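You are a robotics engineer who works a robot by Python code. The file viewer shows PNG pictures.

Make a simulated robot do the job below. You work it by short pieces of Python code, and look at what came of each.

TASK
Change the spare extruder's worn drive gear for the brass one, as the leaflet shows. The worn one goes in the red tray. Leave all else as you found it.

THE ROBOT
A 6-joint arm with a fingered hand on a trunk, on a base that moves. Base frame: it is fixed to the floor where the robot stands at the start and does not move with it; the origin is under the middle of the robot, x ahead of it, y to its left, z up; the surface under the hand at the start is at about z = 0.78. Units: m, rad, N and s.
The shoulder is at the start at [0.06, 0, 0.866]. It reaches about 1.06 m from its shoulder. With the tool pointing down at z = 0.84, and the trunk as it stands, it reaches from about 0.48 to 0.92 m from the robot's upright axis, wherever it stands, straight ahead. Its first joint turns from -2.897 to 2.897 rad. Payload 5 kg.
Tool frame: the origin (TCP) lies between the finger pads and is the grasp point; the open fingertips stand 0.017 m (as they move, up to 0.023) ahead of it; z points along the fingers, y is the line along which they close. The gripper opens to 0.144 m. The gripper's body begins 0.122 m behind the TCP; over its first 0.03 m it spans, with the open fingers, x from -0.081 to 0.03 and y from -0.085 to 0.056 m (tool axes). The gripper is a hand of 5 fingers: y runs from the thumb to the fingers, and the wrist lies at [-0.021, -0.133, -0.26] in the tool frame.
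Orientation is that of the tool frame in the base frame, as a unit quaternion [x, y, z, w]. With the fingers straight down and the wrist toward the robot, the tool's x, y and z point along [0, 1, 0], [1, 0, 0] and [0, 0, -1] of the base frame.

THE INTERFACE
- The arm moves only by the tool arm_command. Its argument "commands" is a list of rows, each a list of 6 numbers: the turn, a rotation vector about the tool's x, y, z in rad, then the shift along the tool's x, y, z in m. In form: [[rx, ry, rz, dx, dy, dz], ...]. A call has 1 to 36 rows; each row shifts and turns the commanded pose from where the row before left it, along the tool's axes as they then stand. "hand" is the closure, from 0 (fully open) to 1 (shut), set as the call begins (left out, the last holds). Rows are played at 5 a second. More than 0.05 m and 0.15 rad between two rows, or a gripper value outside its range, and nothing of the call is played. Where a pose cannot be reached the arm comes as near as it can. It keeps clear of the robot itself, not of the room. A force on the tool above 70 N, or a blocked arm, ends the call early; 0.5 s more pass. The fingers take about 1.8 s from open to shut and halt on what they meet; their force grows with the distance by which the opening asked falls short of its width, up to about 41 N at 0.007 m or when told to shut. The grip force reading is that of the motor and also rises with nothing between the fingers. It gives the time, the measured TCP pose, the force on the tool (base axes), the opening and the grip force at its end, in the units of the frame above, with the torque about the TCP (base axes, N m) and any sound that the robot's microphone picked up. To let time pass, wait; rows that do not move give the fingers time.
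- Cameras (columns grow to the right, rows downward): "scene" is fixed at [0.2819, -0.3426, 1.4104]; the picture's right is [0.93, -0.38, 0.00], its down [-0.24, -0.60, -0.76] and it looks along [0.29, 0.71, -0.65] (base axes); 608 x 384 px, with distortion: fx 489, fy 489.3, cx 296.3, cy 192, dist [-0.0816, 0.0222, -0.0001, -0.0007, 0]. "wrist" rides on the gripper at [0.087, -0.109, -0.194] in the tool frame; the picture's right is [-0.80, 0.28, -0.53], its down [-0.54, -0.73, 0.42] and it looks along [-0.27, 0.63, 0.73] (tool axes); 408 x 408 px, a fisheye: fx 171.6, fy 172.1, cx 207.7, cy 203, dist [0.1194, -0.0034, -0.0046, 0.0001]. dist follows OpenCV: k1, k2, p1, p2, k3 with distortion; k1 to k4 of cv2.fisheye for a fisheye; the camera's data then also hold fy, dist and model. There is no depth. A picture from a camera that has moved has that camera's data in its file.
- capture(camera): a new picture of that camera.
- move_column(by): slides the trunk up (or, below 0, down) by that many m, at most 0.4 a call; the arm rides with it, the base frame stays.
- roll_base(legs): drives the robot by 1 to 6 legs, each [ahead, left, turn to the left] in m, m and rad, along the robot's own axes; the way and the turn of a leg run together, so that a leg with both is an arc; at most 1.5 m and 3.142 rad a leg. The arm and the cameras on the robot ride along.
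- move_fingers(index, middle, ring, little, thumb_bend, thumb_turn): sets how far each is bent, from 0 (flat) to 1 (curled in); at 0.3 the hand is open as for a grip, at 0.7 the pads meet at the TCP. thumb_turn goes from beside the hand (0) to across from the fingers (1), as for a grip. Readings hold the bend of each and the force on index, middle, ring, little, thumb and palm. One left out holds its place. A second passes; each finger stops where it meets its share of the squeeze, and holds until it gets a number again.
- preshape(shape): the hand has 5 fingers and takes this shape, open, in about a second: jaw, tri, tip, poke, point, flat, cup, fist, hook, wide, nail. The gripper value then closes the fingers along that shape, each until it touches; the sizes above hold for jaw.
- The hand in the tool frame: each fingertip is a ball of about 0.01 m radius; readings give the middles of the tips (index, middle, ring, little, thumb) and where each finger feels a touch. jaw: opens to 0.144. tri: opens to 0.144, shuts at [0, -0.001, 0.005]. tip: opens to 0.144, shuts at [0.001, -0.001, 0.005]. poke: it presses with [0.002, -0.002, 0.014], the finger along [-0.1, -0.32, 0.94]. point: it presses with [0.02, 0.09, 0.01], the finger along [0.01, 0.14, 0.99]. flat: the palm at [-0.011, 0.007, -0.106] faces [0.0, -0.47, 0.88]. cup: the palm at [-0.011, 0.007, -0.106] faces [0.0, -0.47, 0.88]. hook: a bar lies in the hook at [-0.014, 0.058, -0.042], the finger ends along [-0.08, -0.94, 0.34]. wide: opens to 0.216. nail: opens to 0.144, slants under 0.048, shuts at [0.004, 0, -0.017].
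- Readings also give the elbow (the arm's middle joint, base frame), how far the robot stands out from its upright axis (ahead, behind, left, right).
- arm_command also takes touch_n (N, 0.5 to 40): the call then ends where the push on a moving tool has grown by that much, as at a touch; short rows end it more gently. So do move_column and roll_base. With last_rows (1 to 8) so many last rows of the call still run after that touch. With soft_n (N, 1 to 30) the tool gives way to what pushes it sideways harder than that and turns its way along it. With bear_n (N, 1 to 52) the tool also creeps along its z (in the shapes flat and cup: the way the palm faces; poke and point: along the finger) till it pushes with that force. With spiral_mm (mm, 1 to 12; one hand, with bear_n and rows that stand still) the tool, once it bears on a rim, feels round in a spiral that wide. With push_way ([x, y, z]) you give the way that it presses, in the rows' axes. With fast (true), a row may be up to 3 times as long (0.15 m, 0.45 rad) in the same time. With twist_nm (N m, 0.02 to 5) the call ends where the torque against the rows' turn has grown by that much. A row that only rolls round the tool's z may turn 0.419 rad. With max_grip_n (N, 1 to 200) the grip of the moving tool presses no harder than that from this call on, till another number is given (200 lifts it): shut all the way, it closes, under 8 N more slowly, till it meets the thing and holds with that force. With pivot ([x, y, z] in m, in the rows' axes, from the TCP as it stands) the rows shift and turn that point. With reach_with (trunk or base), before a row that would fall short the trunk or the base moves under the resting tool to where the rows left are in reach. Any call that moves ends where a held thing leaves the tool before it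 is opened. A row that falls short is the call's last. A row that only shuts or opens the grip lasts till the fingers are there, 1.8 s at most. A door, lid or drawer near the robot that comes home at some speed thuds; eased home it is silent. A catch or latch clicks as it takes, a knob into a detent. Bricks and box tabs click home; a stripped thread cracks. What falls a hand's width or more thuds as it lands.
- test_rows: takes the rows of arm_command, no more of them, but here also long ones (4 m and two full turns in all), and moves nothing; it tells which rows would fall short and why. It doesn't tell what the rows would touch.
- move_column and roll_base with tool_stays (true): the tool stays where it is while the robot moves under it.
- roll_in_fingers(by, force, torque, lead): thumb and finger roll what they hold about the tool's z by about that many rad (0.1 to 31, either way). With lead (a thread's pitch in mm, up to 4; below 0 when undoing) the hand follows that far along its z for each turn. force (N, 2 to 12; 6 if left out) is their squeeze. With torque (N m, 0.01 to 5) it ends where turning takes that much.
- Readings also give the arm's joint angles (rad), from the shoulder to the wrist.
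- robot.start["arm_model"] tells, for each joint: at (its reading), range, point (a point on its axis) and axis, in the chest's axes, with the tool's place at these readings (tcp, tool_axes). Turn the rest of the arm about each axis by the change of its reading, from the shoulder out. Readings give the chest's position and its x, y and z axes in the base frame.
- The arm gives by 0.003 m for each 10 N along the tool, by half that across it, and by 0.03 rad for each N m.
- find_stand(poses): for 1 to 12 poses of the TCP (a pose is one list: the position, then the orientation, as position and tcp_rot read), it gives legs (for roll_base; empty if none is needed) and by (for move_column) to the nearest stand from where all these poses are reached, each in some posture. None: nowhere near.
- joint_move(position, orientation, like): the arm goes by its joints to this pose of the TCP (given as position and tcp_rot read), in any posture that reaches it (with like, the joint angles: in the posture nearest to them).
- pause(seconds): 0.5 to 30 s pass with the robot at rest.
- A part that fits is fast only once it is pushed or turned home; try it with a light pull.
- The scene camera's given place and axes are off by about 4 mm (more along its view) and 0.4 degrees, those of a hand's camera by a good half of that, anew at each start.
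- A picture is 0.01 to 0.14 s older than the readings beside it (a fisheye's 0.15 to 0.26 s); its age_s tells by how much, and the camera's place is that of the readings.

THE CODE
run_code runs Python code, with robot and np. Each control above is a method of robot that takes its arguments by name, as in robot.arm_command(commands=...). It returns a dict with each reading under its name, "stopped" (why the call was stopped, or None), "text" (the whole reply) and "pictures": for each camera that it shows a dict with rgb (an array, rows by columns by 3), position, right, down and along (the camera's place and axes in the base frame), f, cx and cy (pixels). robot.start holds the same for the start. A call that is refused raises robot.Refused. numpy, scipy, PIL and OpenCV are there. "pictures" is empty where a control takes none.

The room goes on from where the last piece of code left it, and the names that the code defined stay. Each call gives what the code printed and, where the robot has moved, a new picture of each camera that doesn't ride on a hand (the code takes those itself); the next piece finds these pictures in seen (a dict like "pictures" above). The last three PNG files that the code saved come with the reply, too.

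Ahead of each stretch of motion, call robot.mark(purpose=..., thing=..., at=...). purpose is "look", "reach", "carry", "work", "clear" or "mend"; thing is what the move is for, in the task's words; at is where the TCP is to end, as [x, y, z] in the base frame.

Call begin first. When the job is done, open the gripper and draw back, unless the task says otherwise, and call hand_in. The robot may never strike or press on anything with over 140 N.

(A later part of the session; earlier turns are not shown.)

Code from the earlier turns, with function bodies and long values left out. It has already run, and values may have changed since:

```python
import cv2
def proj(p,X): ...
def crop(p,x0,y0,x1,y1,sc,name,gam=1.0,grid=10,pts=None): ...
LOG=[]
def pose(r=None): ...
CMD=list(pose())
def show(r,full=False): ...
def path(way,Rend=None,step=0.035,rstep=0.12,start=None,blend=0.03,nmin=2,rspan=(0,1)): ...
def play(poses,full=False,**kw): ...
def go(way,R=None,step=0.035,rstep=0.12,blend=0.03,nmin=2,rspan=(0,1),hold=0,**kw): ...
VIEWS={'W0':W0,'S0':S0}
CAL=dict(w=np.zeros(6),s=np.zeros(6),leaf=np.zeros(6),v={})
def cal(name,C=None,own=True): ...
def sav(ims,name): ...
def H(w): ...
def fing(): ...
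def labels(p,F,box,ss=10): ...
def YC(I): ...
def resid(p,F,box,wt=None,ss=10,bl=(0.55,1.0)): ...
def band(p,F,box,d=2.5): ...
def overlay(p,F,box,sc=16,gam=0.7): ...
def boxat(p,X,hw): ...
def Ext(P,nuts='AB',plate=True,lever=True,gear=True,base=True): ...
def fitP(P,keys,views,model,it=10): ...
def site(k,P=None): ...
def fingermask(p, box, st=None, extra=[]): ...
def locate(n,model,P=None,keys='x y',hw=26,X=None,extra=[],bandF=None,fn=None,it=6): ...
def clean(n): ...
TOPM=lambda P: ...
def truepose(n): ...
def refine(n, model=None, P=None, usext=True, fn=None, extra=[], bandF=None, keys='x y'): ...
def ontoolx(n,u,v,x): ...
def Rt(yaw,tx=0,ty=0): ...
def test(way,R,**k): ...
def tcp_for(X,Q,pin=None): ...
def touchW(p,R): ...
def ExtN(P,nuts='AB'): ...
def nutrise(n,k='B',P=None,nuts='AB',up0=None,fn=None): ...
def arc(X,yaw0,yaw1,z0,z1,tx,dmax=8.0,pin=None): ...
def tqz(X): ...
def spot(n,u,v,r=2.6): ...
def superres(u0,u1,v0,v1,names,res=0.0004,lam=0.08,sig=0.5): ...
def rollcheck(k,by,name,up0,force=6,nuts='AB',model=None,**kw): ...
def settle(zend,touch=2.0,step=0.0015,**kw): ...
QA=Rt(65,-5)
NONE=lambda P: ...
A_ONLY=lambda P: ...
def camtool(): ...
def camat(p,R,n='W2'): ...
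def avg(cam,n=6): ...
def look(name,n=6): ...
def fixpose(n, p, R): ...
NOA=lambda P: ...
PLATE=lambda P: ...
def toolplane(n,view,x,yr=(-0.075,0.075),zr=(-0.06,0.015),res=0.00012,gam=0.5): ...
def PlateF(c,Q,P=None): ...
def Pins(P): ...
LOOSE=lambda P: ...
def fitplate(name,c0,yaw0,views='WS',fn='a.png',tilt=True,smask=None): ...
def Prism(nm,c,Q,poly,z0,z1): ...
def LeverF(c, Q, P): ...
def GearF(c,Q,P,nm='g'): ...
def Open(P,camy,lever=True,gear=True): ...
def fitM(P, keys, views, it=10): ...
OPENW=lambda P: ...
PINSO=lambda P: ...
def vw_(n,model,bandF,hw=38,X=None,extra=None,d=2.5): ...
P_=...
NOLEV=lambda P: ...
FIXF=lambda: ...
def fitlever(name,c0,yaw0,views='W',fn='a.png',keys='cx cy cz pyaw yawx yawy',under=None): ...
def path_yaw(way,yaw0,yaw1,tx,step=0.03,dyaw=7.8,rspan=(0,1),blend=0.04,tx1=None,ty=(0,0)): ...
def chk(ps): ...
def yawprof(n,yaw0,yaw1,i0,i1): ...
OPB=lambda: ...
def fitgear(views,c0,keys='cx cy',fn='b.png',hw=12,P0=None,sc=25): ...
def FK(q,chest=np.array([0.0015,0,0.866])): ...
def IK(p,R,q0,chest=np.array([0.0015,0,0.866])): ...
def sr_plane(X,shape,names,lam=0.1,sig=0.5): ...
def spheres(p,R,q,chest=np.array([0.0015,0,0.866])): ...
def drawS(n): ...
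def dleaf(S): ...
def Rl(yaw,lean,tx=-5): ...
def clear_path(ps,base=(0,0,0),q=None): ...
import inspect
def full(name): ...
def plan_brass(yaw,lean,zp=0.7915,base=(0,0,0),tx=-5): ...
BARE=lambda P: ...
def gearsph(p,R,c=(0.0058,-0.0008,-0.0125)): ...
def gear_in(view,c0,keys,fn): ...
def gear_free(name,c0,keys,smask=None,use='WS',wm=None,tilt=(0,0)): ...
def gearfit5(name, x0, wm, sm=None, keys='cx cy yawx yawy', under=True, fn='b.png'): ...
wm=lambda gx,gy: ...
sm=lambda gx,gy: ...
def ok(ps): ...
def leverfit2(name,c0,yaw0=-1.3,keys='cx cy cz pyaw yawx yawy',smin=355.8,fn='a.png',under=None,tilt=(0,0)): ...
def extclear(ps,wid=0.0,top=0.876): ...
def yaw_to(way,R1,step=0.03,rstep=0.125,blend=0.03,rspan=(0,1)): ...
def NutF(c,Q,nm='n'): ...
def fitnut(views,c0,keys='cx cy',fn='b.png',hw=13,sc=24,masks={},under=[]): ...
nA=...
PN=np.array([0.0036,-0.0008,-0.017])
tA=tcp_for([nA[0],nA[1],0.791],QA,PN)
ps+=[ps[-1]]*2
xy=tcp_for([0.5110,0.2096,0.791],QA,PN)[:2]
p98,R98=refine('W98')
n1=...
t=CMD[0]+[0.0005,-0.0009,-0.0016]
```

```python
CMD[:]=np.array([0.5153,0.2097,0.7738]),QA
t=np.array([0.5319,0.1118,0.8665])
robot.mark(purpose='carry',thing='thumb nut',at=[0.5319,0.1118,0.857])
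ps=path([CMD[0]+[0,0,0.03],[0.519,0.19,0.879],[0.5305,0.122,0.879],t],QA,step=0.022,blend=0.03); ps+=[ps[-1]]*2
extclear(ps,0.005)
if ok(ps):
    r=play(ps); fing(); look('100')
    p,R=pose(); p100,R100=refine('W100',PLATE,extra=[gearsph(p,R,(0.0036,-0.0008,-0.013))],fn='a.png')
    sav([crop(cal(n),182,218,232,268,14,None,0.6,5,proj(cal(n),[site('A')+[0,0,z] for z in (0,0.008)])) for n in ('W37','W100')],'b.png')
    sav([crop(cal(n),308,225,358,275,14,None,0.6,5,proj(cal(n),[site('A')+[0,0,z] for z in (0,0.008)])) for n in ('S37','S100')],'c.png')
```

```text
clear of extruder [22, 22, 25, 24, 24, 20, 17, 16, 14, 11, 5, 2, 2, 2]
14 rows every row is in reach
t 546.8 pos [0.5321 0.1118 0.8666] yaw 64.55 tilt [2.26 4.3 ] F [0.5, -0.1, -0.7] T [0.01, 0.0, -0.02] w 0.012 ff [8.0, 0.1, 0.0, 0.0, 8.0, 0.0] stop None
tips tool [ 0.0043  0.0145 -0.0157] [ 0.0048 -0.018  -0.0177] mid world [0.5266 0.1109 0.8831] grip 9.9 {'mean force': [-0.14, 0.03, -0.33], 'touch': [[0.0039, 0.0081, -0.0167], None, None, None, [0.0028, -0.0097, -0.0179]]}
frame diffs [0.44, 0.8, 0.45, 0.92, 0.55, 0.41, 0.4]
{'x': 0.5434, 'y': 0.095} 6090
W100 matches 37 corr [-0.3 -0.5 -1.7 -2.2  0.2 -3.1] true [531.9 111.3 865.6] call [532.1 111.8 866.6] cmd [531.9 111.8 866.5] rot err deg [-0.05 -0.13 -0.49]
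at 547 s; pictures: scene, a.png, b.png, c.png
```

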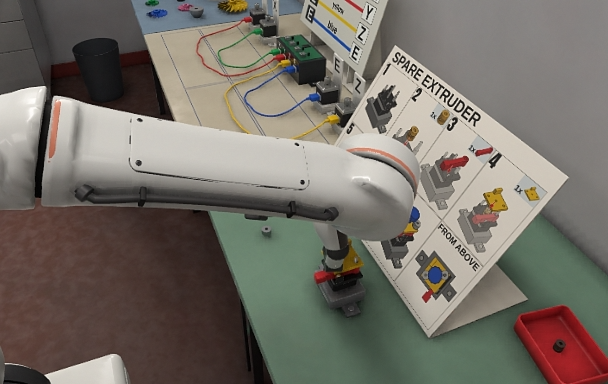

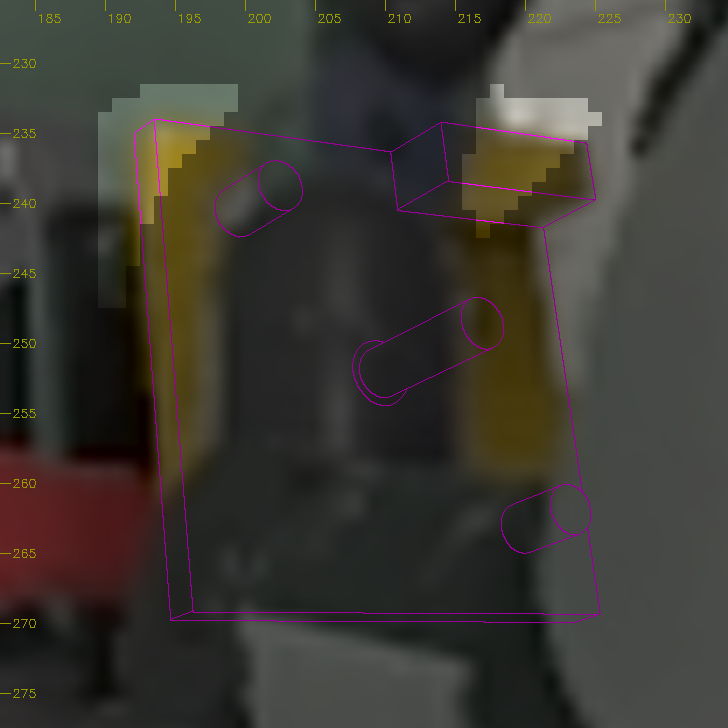

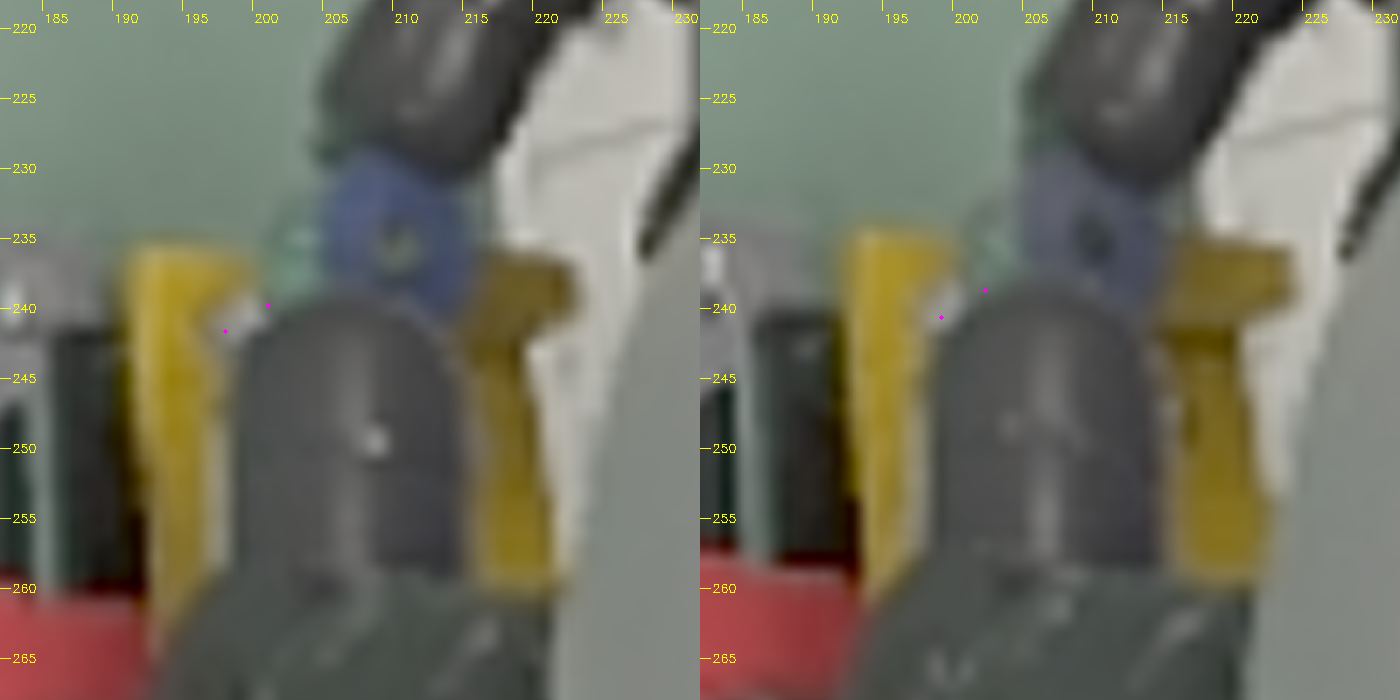

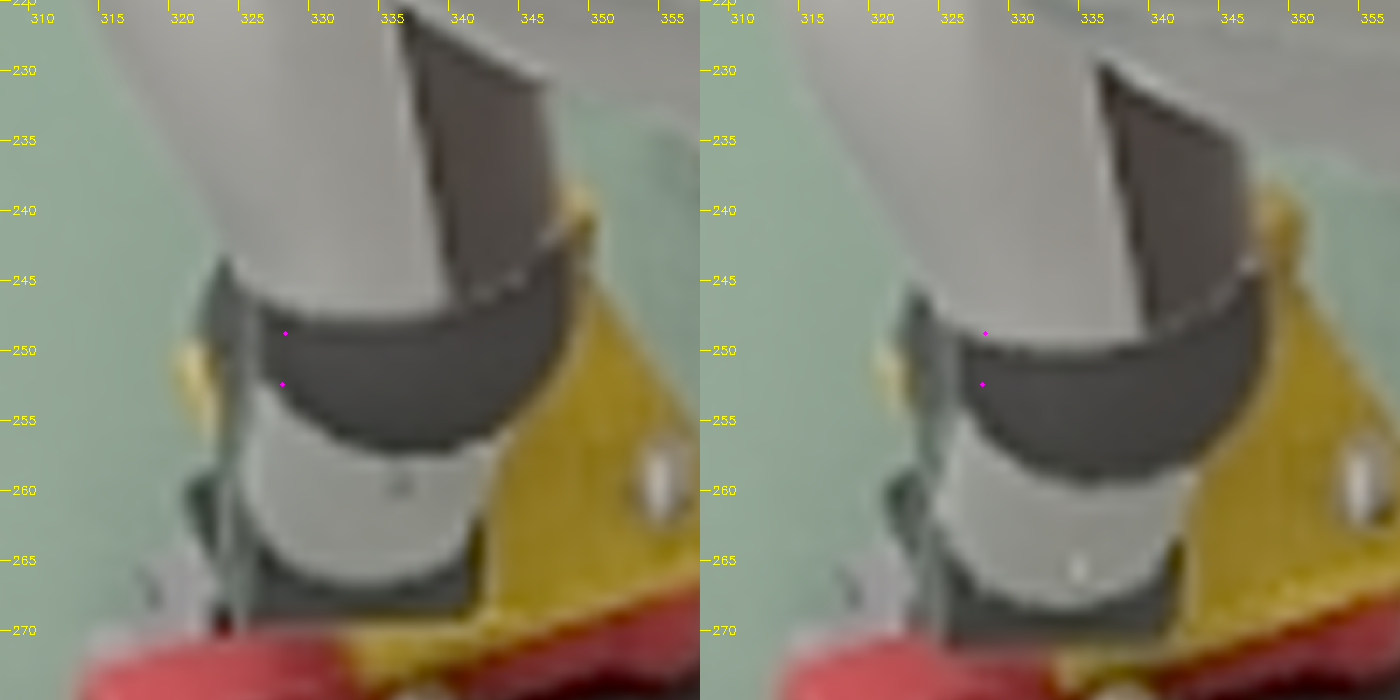

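```python
print(proj(cal('W100'),np.r_[site('A')[:2],p100[2]+0.0198]),spot('W100',210.2,235,2.2))
xy=np.array([0.5319,0.1119])+[0.0001,0.0002]
zs=[0.8645,0.863,0.862]+list(np.arange(0.8613,0.8535,-0.0007))
r=play([(np.r_[xy,z],QA) for z in zs],touch_n=2.0); fing()
if r['stopped']: CMD[:]=np.r_[xy,r['position'][2]],QA
look('101'); p101,R101=refine('W101')
sav([crop(cal(n),182,218,232,268,14,None,0.6,5,proj(cal(n),[site('A')+[0,0,z] for z in (0,0.008,0.0169)])) for n in ('W36','W101')],'b.png')
```

```text
[[210.30613233 233.79700041]] (np.float64(210.43), np.float64(235.51), 11)
t 549.5 pos [0.5316 0.1119 0.8601] yaw 64.55 tilt [2.26 4.3 ] F [0.8, 1.5, -1.4] T [0.01, -0.02, 0.0] w 0.0116 ff [8.9, 0.1, 0.0, 0.0, 7.0, 0.0] stop stopped in row 11: the force on the tool changed by as much as was asked; the commanded pose now lies on the row's line, as far along as the tool got
tips tool [ 0.0043  0.0145 -0.0157] [ 0.0048 -0.018  -0.0177] mid world [0.5261 0.111  0.8766] grip 9.8 {'touch': [[0.0033, 0.009, -0.0165], None, None, None, [0.0039, -0.0086, -0.0182]]}
frame diffs [0.38, 0.32, 1.03, 0.42, 0.37, 0.71, 0.44]
W101 matches 38 corr [ 0.7  0.3  0.1  1.2  0.  -1. ] true [532.3 112.  859. ] call [531.6 111.9 860.1] cmd [532.  112.1 860.1] rot err deg [-0.09 -0.06 -0.45]
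at 549 s; pictures: scene, b.png
```

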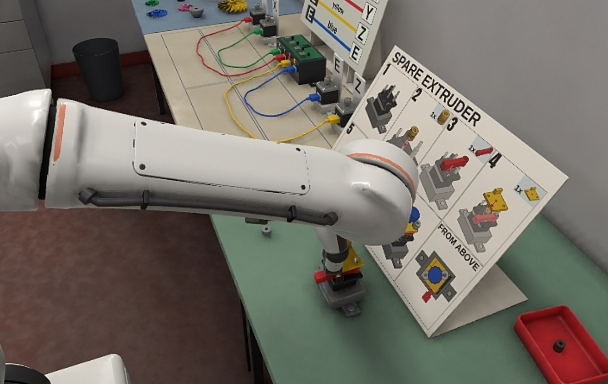

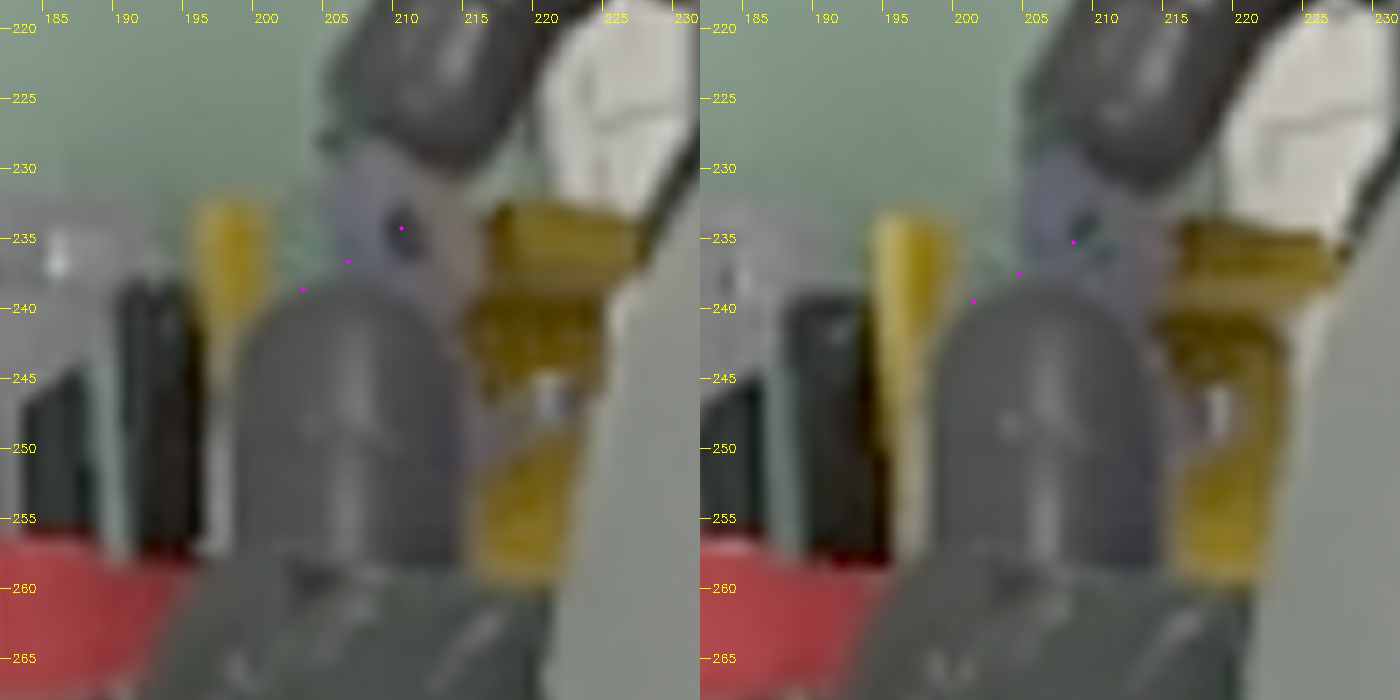

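```python
CMD[:]=np.r_[xy,0.8595],QA
xy=xy+0.0009*np.array([0.423,0.906])
zs=[0.8593,0.8588]+list(np.arange(0.8582,0.8530,-0.0006))
r=play([(np.r_[xy,z],QA) for z in zs],touch_n=2.6); fing()
if r['stopped']: CMD[:]=np.r_[xy,r['position'][2]],QA
look('102'); p102,R102=refine('W102')
sav([crop(cal(n),182,218,232,268,14,None,0.6,5,proj(cal(n),[site('A')+[0,0,z] for z in (0,0.008,0.0169)])) for n in ('W36','W102')],'b.png')
```

```text
t 552.0 pos [0.5325 0.1113 0.8554] yaw 64.69 tilt [2.23 4.19] F [-0.4, 2.5, -0.4] T [0.0, -0.02, -0.02] w 0.0114 ff [8.9, 0.0, 0.0, 0.1, 7.2, 0.0] stop stopped in row 10: the force on the tool changed by as much as was asked; the commanded pose now lies on the row's line, as far along as the tool got
tips tool [ 0.0043  0.0145 -0.0157] [ 0.0048 -0.0173 -0.0177] mid world [0.5271 0.1108 0.8719] grip 9.7 {'touch': [[0.0035, 0.0082, -0.0159], None, None, None, [0.0032, -0.0076, -0.0177]]}
frame diffs [0.56, 0.63, 0.3, 0.3, 0.32, 0.3, 0.52]
W102 matches 41 corr [ 0.1 -0.6 -0.2  1.2  0.1 -1.6] true [532.7 112.7 854.6] call [532.5 111.3 855.4] cmd [532.4 112.9 855.4] rot err deg [-0.08 -0.1  -0.37]
at 552 s; pictures: scene, b.png
```

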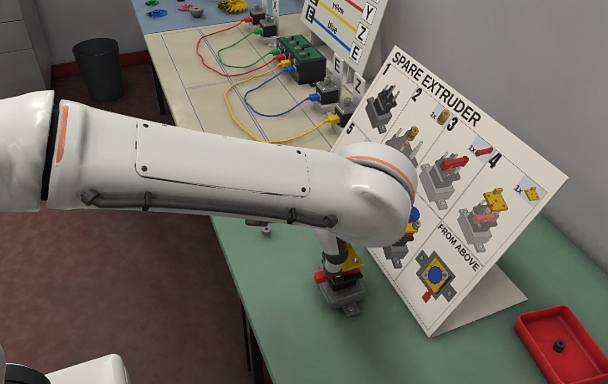

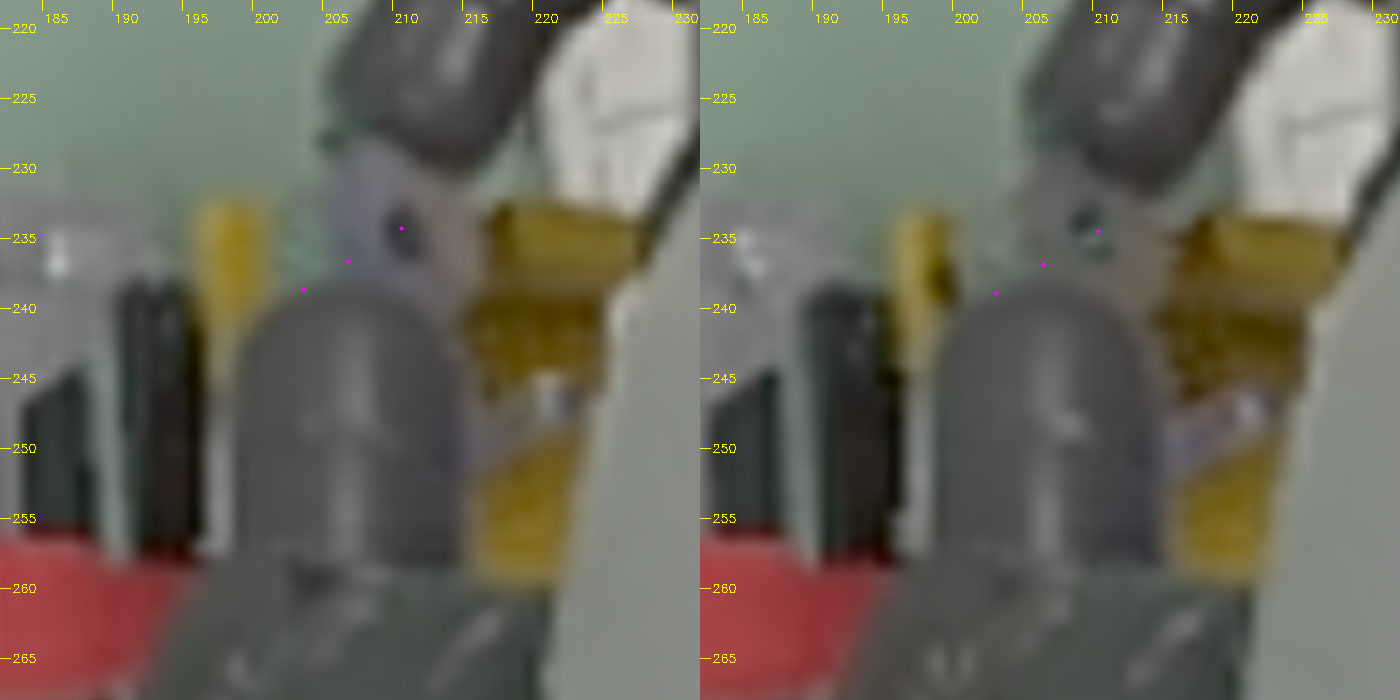

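```python
xy=xy+0.0005*np.array([0.2,0.98])
z0=0.8550; CMD[0][2]=z0
r=play([(np.r_[xy,z],QA) for z in (z0-0.0003,z0-0.0008,z0-0.0012,z0-0.0012,z0-0.0012,z0-0.0012)]); fing()
look('103'); p103,R103=refine('W103')
sav([crop(cal(n),182,218,232,268,14,None,0.6,5,proj(cal(n),[site('A')+[0,0,z] for z in (0,0.008,0.0169)])) for n in ('W102','W103')],'b.png')
```

```text
t 553.2 pos [0.5322 0.1114 0.855 ] yaw 64.69 tilt [2.12 4.22] F [2.2, 1.4, 0.5] T [0.01, 0.01, -0.02] w 0.0118 ff [9.2, 0.0, 0.0, 0.0, 7.3, 0.1] stop None
tips tool [ 0.0043  0.0145 -0.0157] [ 0.0027 -0.0169 -0.0183] mid world [0.5279 0.1106 0.8718] grip 10.7 {'mean force': [1.52, 1.46, 0.51], 'touch': [[0.0037, 0.0079, -0.0164], None, None, None, [0.0036, -0.0079, -0.0182]]}
W103 matches 41 corr [ 0.  -0.7 -0.2  1.  -0.  -1.7] true [532.4 112.7 854.2] call [532.2 111.4 855. ] cmd [532.5 113.4 853.8] rot err deg [-0.08 -0.1  -0.38]
at 553 s; pictures: scene, b.png
```

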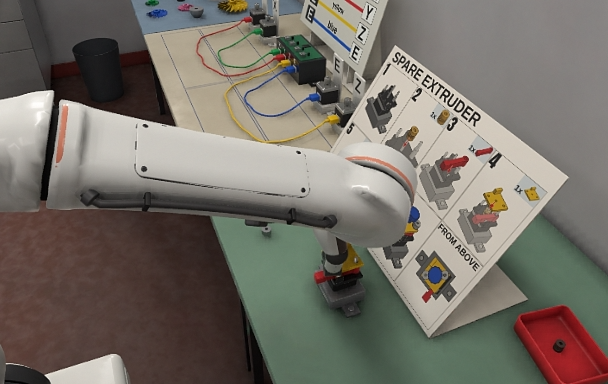

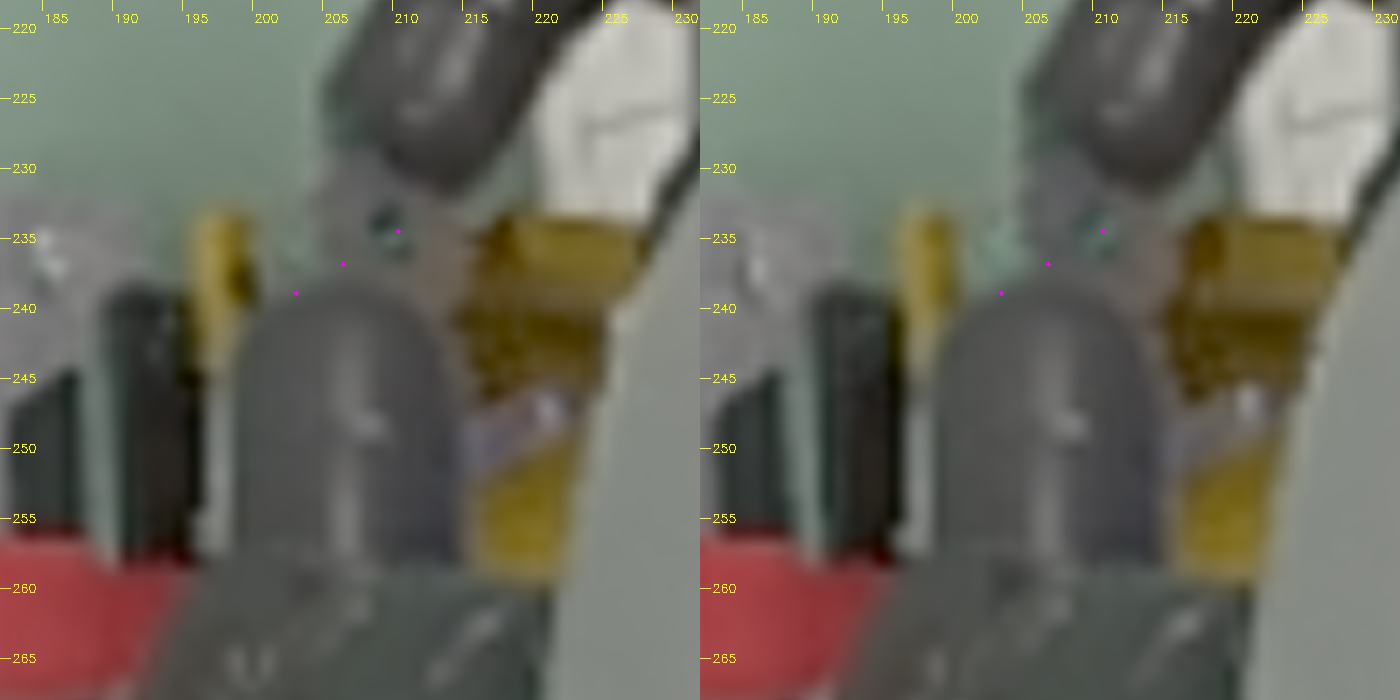

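```python
robot.mark(purpose='work',thing='thumb nut',at=[0.5327,0.1135,0.854])
r=play([(CMD[0]+[0.0004,0.0003,0.0002],QA)])
r=robot.roll_in_fingers(by=7.5,force=6); show(r); print(r['text'].split('elbow')[1][:600]); fing()
look('104'); p104,R104=refine('W104')
sav([crop(cal(n),182,218,232,268,14,None,0.6,5,proj(cal(n),[site('A')+[0,0,z] for z in (0,0.013,0.0164)])) for n in ('W103','W104')],'b.png')
```

```text
t 553.6 pos [0.5336 0.1125 0.8542] yaw 64.69 tilt [2.12 4.22] F [-0.5, -1.3, 1.3] T [0.0, -0.01, 0.01] w 0.0121 ff [8.4, 0.1, 0.0, 0.0, 9.3, 0.0] stop None
t 560.5 pos [0.534  0.1129 0.8543] yaw 64.58 tilt [2.26 4.3 ] F [-0.3, -0.6, -0.2] T [0.01, 0.03, -0.01] w 0.0199 ff [0.0, 0.0, 0.0, 0.0, 0.1, 0.1] stop it turns too hard, or the strokes slip, at about 0.11 N m
: [0.0915, -0.0014, 1.2214]
trunk travel left (down, up): [-0.275, 0.315]
robot x, y, heading: [-0.0013, 0.0015, 0.001]
stands out: [0.622, 0.319, 0.319, 0.319]
chest position: [0.0002, 0.0022, 0.8659]
chest axes: [[1.0, 0.0, -0.0007], [0.0, 1.0, -0.0005], [0.0007, 0.0005, 1.0]]
fingers rolled: 2.182
strokes: 3
stopped: it turns too hard, or the strokes slip, at about 0.11 N m
tips tool [ 0.0047  0.0195 -0.0161] [ 0.0048 -0.0223 -0.0183] mid world [0.5284 0.1124 0.8713] grip 0.1 {}
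W104 matches 41 corr [ 1.4  0.7 -0.2  0.7 -0.4 -1. ] true [532.9 113.5 854.5] call [534.  112.9 854.3] cmd [532.9 113.7 854. ] rot err deg [-0.05 -0.05 -0.41]
at 560 s; pictures: scene, b.png
```

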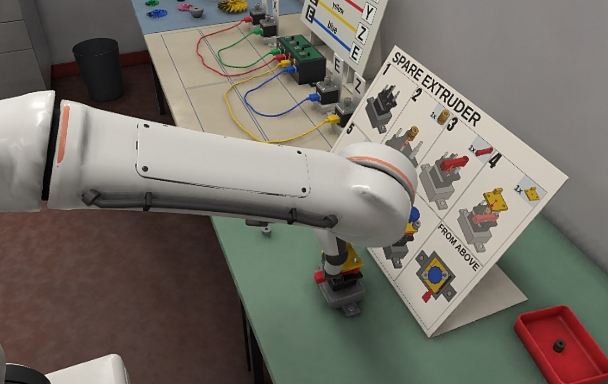

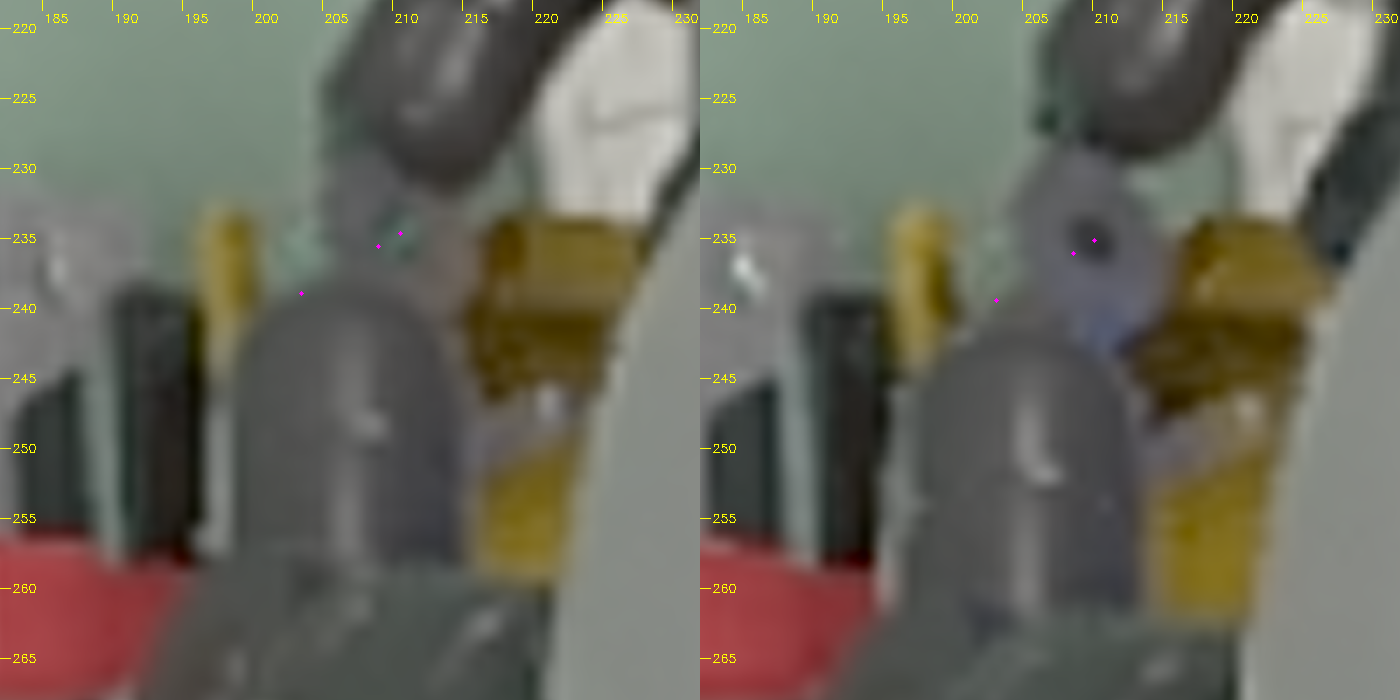

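```python
for L in LOG:
    if 'fingers rolled' in L: print(L['time_s'],L['position'],L['fingers rolled'],L.get('strokes'),L['width'],L['stopped'],L['finger forces'])
for n in ('W33','W34','W35','W104'):
    try: nutrise(n,'A',nuts='A',up0=0.002)
    except Exception as e: print(n,e)
msk=lambda gx,gy:(np.hypot(gx-205.5,gy-250.5)>9.5)&(np.hypot(gx-213,gy-222)>8)
c=fitnut(['W104'],site('A')+[0,0,0.0164],'cx cy yawx yawy',fn='a.png',masks={'W104':msk},under=PLATE(P_))
c=fitnut(['W35'],site('A')+[0,0,0.0164],'cx cy yawx yawy',fn='b.png',masks={'W35':msk},under=PLATE(P_))
sav([crop(cal(n),190,220,230,260,12,None,0.5,5,proj(cal(n),[site('A')+[0,0,z] for z in (0,0.013,0.0164)])) for n in ('W33','W35','W104')],'c.png')
```

```text
75.1 [0.5644, 0.0895, 0.8631] -2.391 4 0.0 the grip shut on nothing [0.1, 0.1, 0.0, 0.0, 0.0, 0.1]
95.5 [0.561, 0.0784, 0.8522] -3.176 7 0.0222 it turns too hard, or the strokes slip, at about 0.16 N m [0.3, 0.1, 0.0, 0.0, 0.0, 0.0]
127.6 [0.5585, 0.077, 0.8525] -5.969 10 0.0209 None [0.1, 0.0, 0.0, 0.0, 0.0, 0.1]
182.9 [0.5538, 0.0798, 0.8669] -3.997 5 0.0001 the grip shut on nothing [0.0, 0.0, 0.0, 0.0, 0.0, 0.0]
209.4 [0.5609, 0.0766, 0.8522] -6.946 10 0.0216 None [0.0, 0.0, 0.0, 0.0, 0.0, 0.1]
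236.9 [0.5599, 0.0771, 0.8535] -7.941 12 0.0216 None [0.1, 0.0, 0.0, 0.0, 0.0, 0.0]
278.4 [0.5312, 0.1094, 0.853] -6.981 11 0.0237 None [0.0, 0.0, 0.0, 0.0, 0.0, 0.1]
305.1 [0.5312, 0.1092, 0.8529] -7.47 12 0.0217 None [0.0, 0.0, 0.1, 0.0, 0.0, 0.1]
331.6 [0.5312, 0.1092, 0.8529] -7.487 12 0.0211 None [0.0, 0.0, 0.0, 0.0, 0.0, 0.0]
355.3 [0.5317, 0.1097, 0.8538] -6.493 10 0.0224 None [0.0, 0.0, 0.0, 0.1, 0.0, 0.0]
560.5 [0.534, 0.1129, 0.8543] 2.182 3 0.0199 it turns too hard, or the strokes slip, at about 0.11 N m [0.0, 0.0, 0.0, 0.0, 0.1, 0.1]
W33 A rise mm 2.49 (2.6)
W34 A rise mm 3.47 (3.4)
W35 A rise mm 4.34 (4.0)
W104 A rise mm 3.24 (3.2)
{'cx': 0.5277, 'cy': 0.1115, 'yawx': -0.8094, 'yawy': 0.652} 8039
{'cx': 0.5282, 'cy': 0.1109, 'yawx': 0.5605, 'yawy': -0.434} 6642
at 560 s; pictures: a.png, b.png, c.png
```

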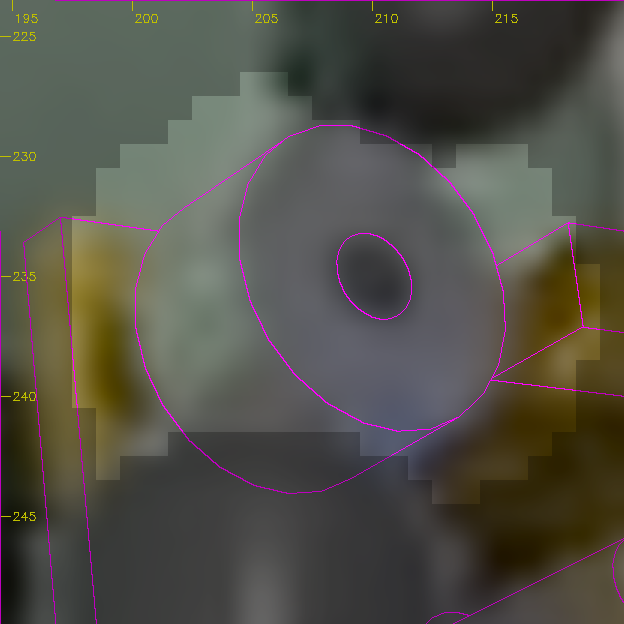

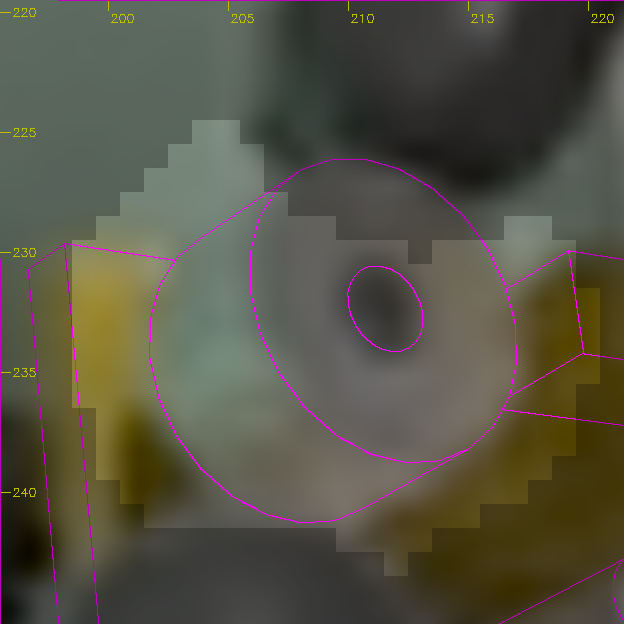

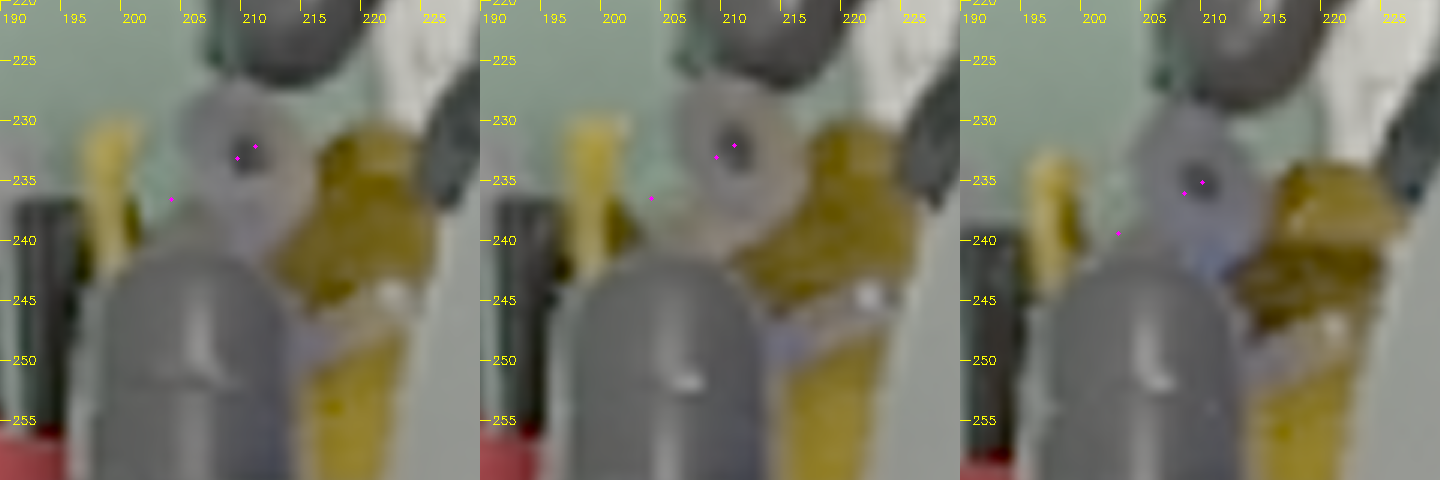

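```python
r=robot.roll_in_fingers(by=7.5,force=6); show(r); print(r['text'].split('chest axes')[1][60:600]); fing()
look('105'); CAL['v']['W105']=np.zeros(6); p105,R105=refine('W105')
u=nutrise('W105','A',nuts='A',up0=0.002)
sav([crop(cal(n),190,220,230,260,14,None,0.5,5,proj(cal(n),[site('A')+[0,0,z] for z in (0,0.013,0.0164)])) for n in ('W104','W105')],'c.png')
```

```text
t 567.8 pos [0.534  0.1128 0.8543] yaw 64.58 tilt [2.26 4.3 ] F [0.1, -1.2, 0.4] T [0.0, -0.02, 0.0] w 0.0209 ff [0.0, 0.0, 0.0, 0.0, 0.0, 0.0] stop it turns too hard, or the strokes slip, at about 0.11 N m
, 1.0]]
fingers rolled: 1.379
strokes: 2
stopped: it turns too hard, or the strokes slip, at about 0.11 N m
tips tool [ 0.0047  0.0195 -0.0161] [ 0.0042 -0.0226 -0.0175] mid world [0.5287 0.1121 0.8709] grip 0.1 {'mean force': [0.7, 0.05, 0.14]}
W105 matches 41 corr [ 1.4  0.6 -0.1  0.7 -0.4 -1. ] true [532.9 113.3 854.5] call [534.  112.8 854.3] cmd [532.9 113.7 854. ] rot err deg [-0.05 -0.04 -0.41]
W105 A rise mm 3.13 (3.0)
at 568 s; pictures: scene, c.png
```

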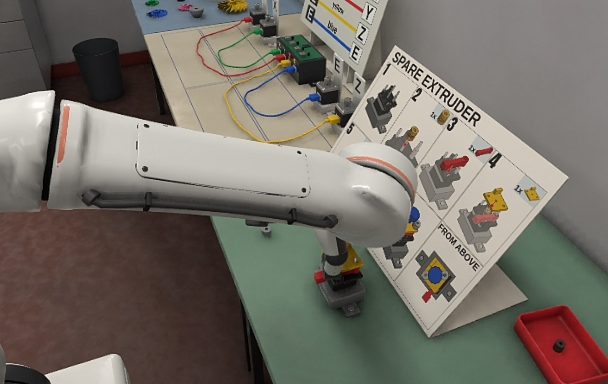

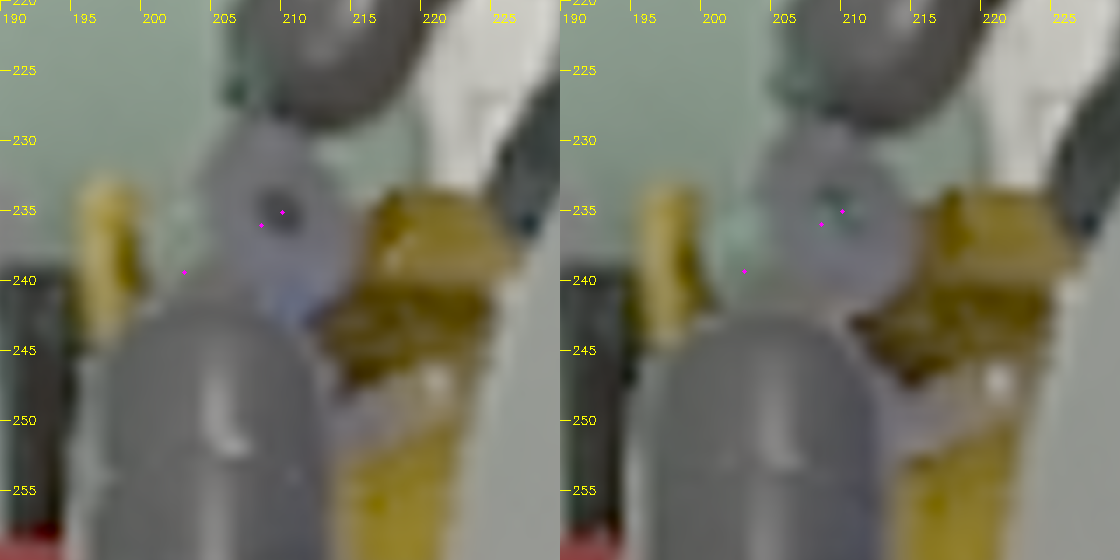

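```python
def reg(n,ref,box,maskf):
    # shift of picture n against picture ref inside a mask
    A=YC(VIEWS[ref]['rgb'].astype(float)); B=YC(VIEWS[n]['rgb'].astype(float))
    gy,gx=np.mgrid[box[1]:box[3],box[0]:box[2]].astype(np.float32); m=maskf(gx,gy)>0
    A=cv2.GaussianBlur(A.astype(np.float32),(0,0),0.6); B=cv2.GaussianBlur(B.astype(np.float32),(0,0),0.6)
    a=A[box[1]:box[3],box[0]:box[2]][m]
    def f(x):
        b=cv2.remap(B,gx+np.float32(x[0]),gy+np.float32(x[1]),cv2.INTER_CUBIC)[m]
        out=[]
        for k in range(3):
            M_=np.c_[b[:,k],np.ones(len(b))]; co=np.linalg.lstsq(M_,a[:,k],rcond=None)[0]; out.append(M_@co-a[:,k])
        return np.concatenate(out)
    best=min((((f([u,v])**2).sum(),u,v) for u in np.arange(-5,5.1,.5) for v in np.arange(-5,5.1,.5)))
    best=min((((f([u,v])**2).sum(),u,v) for u in best[1]+np.arange(-.5,.51,.05) for v in best[2]+np.arange(-.5,.51,.05)))
    return np.array(best[1:])
fixed=lambda gx,gy:(gx<195)
nutm=lambda gx,gy:(np.hypot(gx-211.3,gy-232.3)<7.2)&(gy>229)&(gy<239)
for n in ('W32','W33','W34','W35','W104','W105'):
    a=reg(n,'W35',(170,225,195,262),fixed); b=reg(n,'W35',(200,222,222,242),nutm); print(n,a.round(2),b.round(2),'rel',(b-a).round(2))
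print(proj(cal('W35'),site('A')+[0,0,.016])-proj(cal('W35'),site('A')+[0,0,.015]))
for X in (site('A')+[0,0,.016],site('A')+[-0.01,0,-.02],site('A')+[-0.012,0,-.056]): print(proj(cal('W105'),X)-proj(cal('W35'),X))
sav([crop(cal(n),165,215,235,275,7,None,0.5,10) for n in ('W32','W35','W105')],'c.png')
```

```text
W32 [ 0.15 -0.  ] [-1.15  0.65] rel [-1.3   0.65]
W33 [0.05 0.15] [-0.75  0.35] rel [-0.8  0.2]
W34 [ 0.05 -0.  ] [-0.5   0.05] rel [-0.55  0.05]
W35 [-0. -0.] [-0. -0.] rel [0. 0.]
W104 [-1.7  2.4] [-1.05  2.9 ] rel [0.65 0.5 ]
W105 [-1.65  2.25] [-1.35  2.55] rel [0.3 0.3]
[[ 0.44278211 -0.28251532]]
[[-1.05424783  2.96010724]]
[[-1.25495544  2.73132946]]
[[-1.36607362  2.49100098]]
at 568 s; pictures: c.png
```

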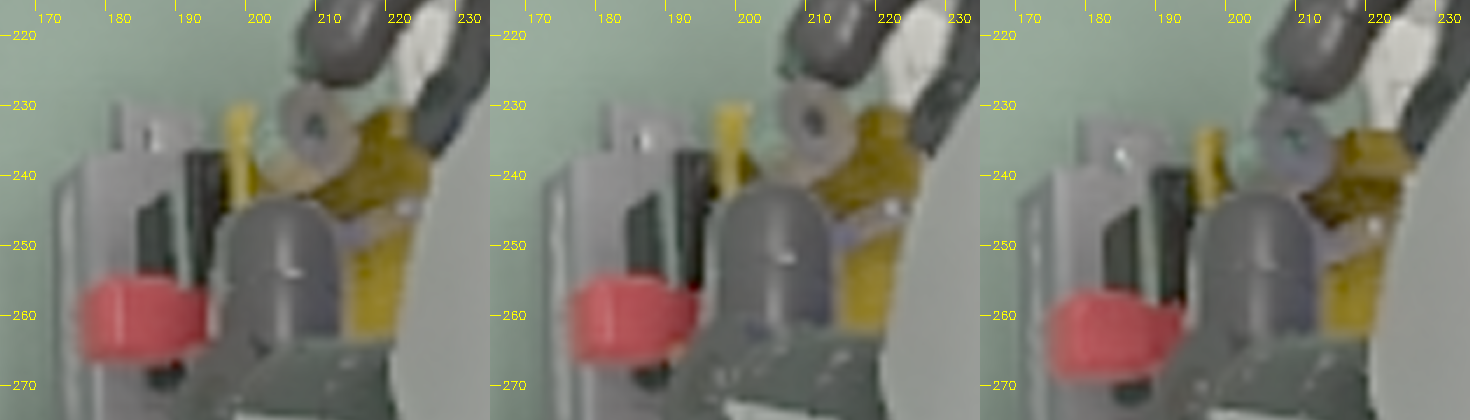

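```python
robot.mark(purpose='mend',thing='thumb nut',at=[0.5329,0.1135,0.854])
r=robot.roll_in_fingers(by=-3.6,force=6); show(r); print(r['text'].split('chest axes')[1][60:600]); fing()
look('106')
for n in ('W105','W106'):
    a=reg(n,'W35',(170,225,195,262),fixed); b=reg(n,'W35',(200,222,222,242),nutm); print(n,a.round(2),b.round(2),'rel',(b-a).round(2))
sav([crop(cal(n),190,220,230,260,12,None,0.5,5) for n in ('W104','W105','W106')],'c.png')
```

```text
t 584.8 pos [0.534  0.1128 0.8542] yaw 64.58 tilt [2.26 4.3 ] F [0.8, 0.8, 0.3] T [-0.03, 0.02, 0.01] w 0.0222 ff [0.1, 0.1, 0.0, 0.0, 0.0, 0.0] stop None
, 1.0]]
fingers rolled: -3.578
strokes: 7
tips tool [ 0.0047  0.0195 -0.0161] [ 0.0027 -0.0238 -0.0181] mid world [0.5291 0.1112 0.871 ] grip 0.0 {'mean force': [0.06, -0.04, 0.19]}
W105 [-1.65  2.25] [-1.35  2.55] rel [0.3 0.3]
W106 [-1.55  2.2 ] [-1.2   2.75] rel [0.35 0.55]
at 585 s; pictures: scene, c.png
```

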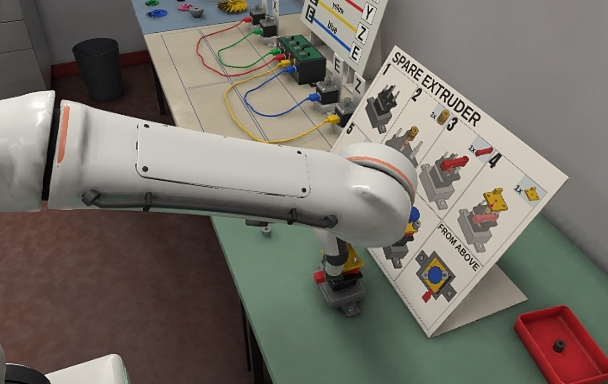

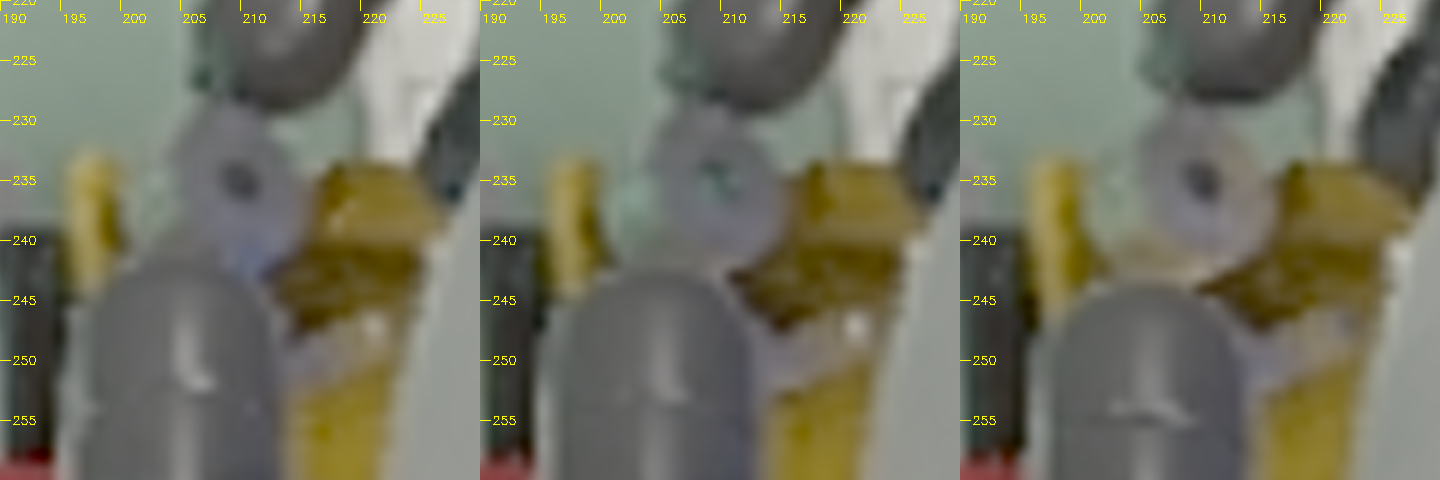

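```python
robot.mark(purpose='work',thing='thumb nut',at=[0.5329,0.1135,0.854])
r=robot.roll_in_fingers(by=7.0,force=4); show(r); print(r['text'].split('chest axes')[1][60:600]); fing()
look('107')
for n in ('W106','W107'):
    a=reg(n,'W35',(170,225,195,262),fixed); b=reg(n,'W35',(200,222,222,242),nutm); print(n,a.round(2),b.round(2),'rel',(b-a).round(2))
sav([crop(cal(n),190,220,230,260,12,None,0.5,5) for n in ('W105','W106','W107')],'c.png')
```

```text
t 591.7 pos [0.534  0.1127 0.8543] yaw 64.58 tilt [2.26 4.3 ] F [0.2, -0.8, -0.3] T [0.0, 0.01, -0.01] w 0.0199 ff [0.0, 0.0, 0.1, 0.0, 0.0, 0.0] stop it turns too hard, or the strokes slip, at about 0.12 N m
, 1.0]]
fingers rolled: 1.326
strokes: 2
stopped: it turns too hard, or the strokes slip, at about 0.12 N m
tips tool [ 0.0047  0.0195 -0.0161] [ 0.0036 -0.0239 -0.018 ] mid world [0.5286 0.1112 0.8711] grip 0.0 {'mean force': [0.09, 0.02, -0.04]}
frame diffs [0.4, 0.56, 0.42, 0.29, 0.68, 0.31, 0.55]
W106 [-1.55  2.2 ] [-1.2   2.75] rel [0.35 0.55]
W107 [-1.75  2.2 ] [-1.5  2.7] rel [0.25 0.5 ]
at 592 s; pictures: scene, c.png
```

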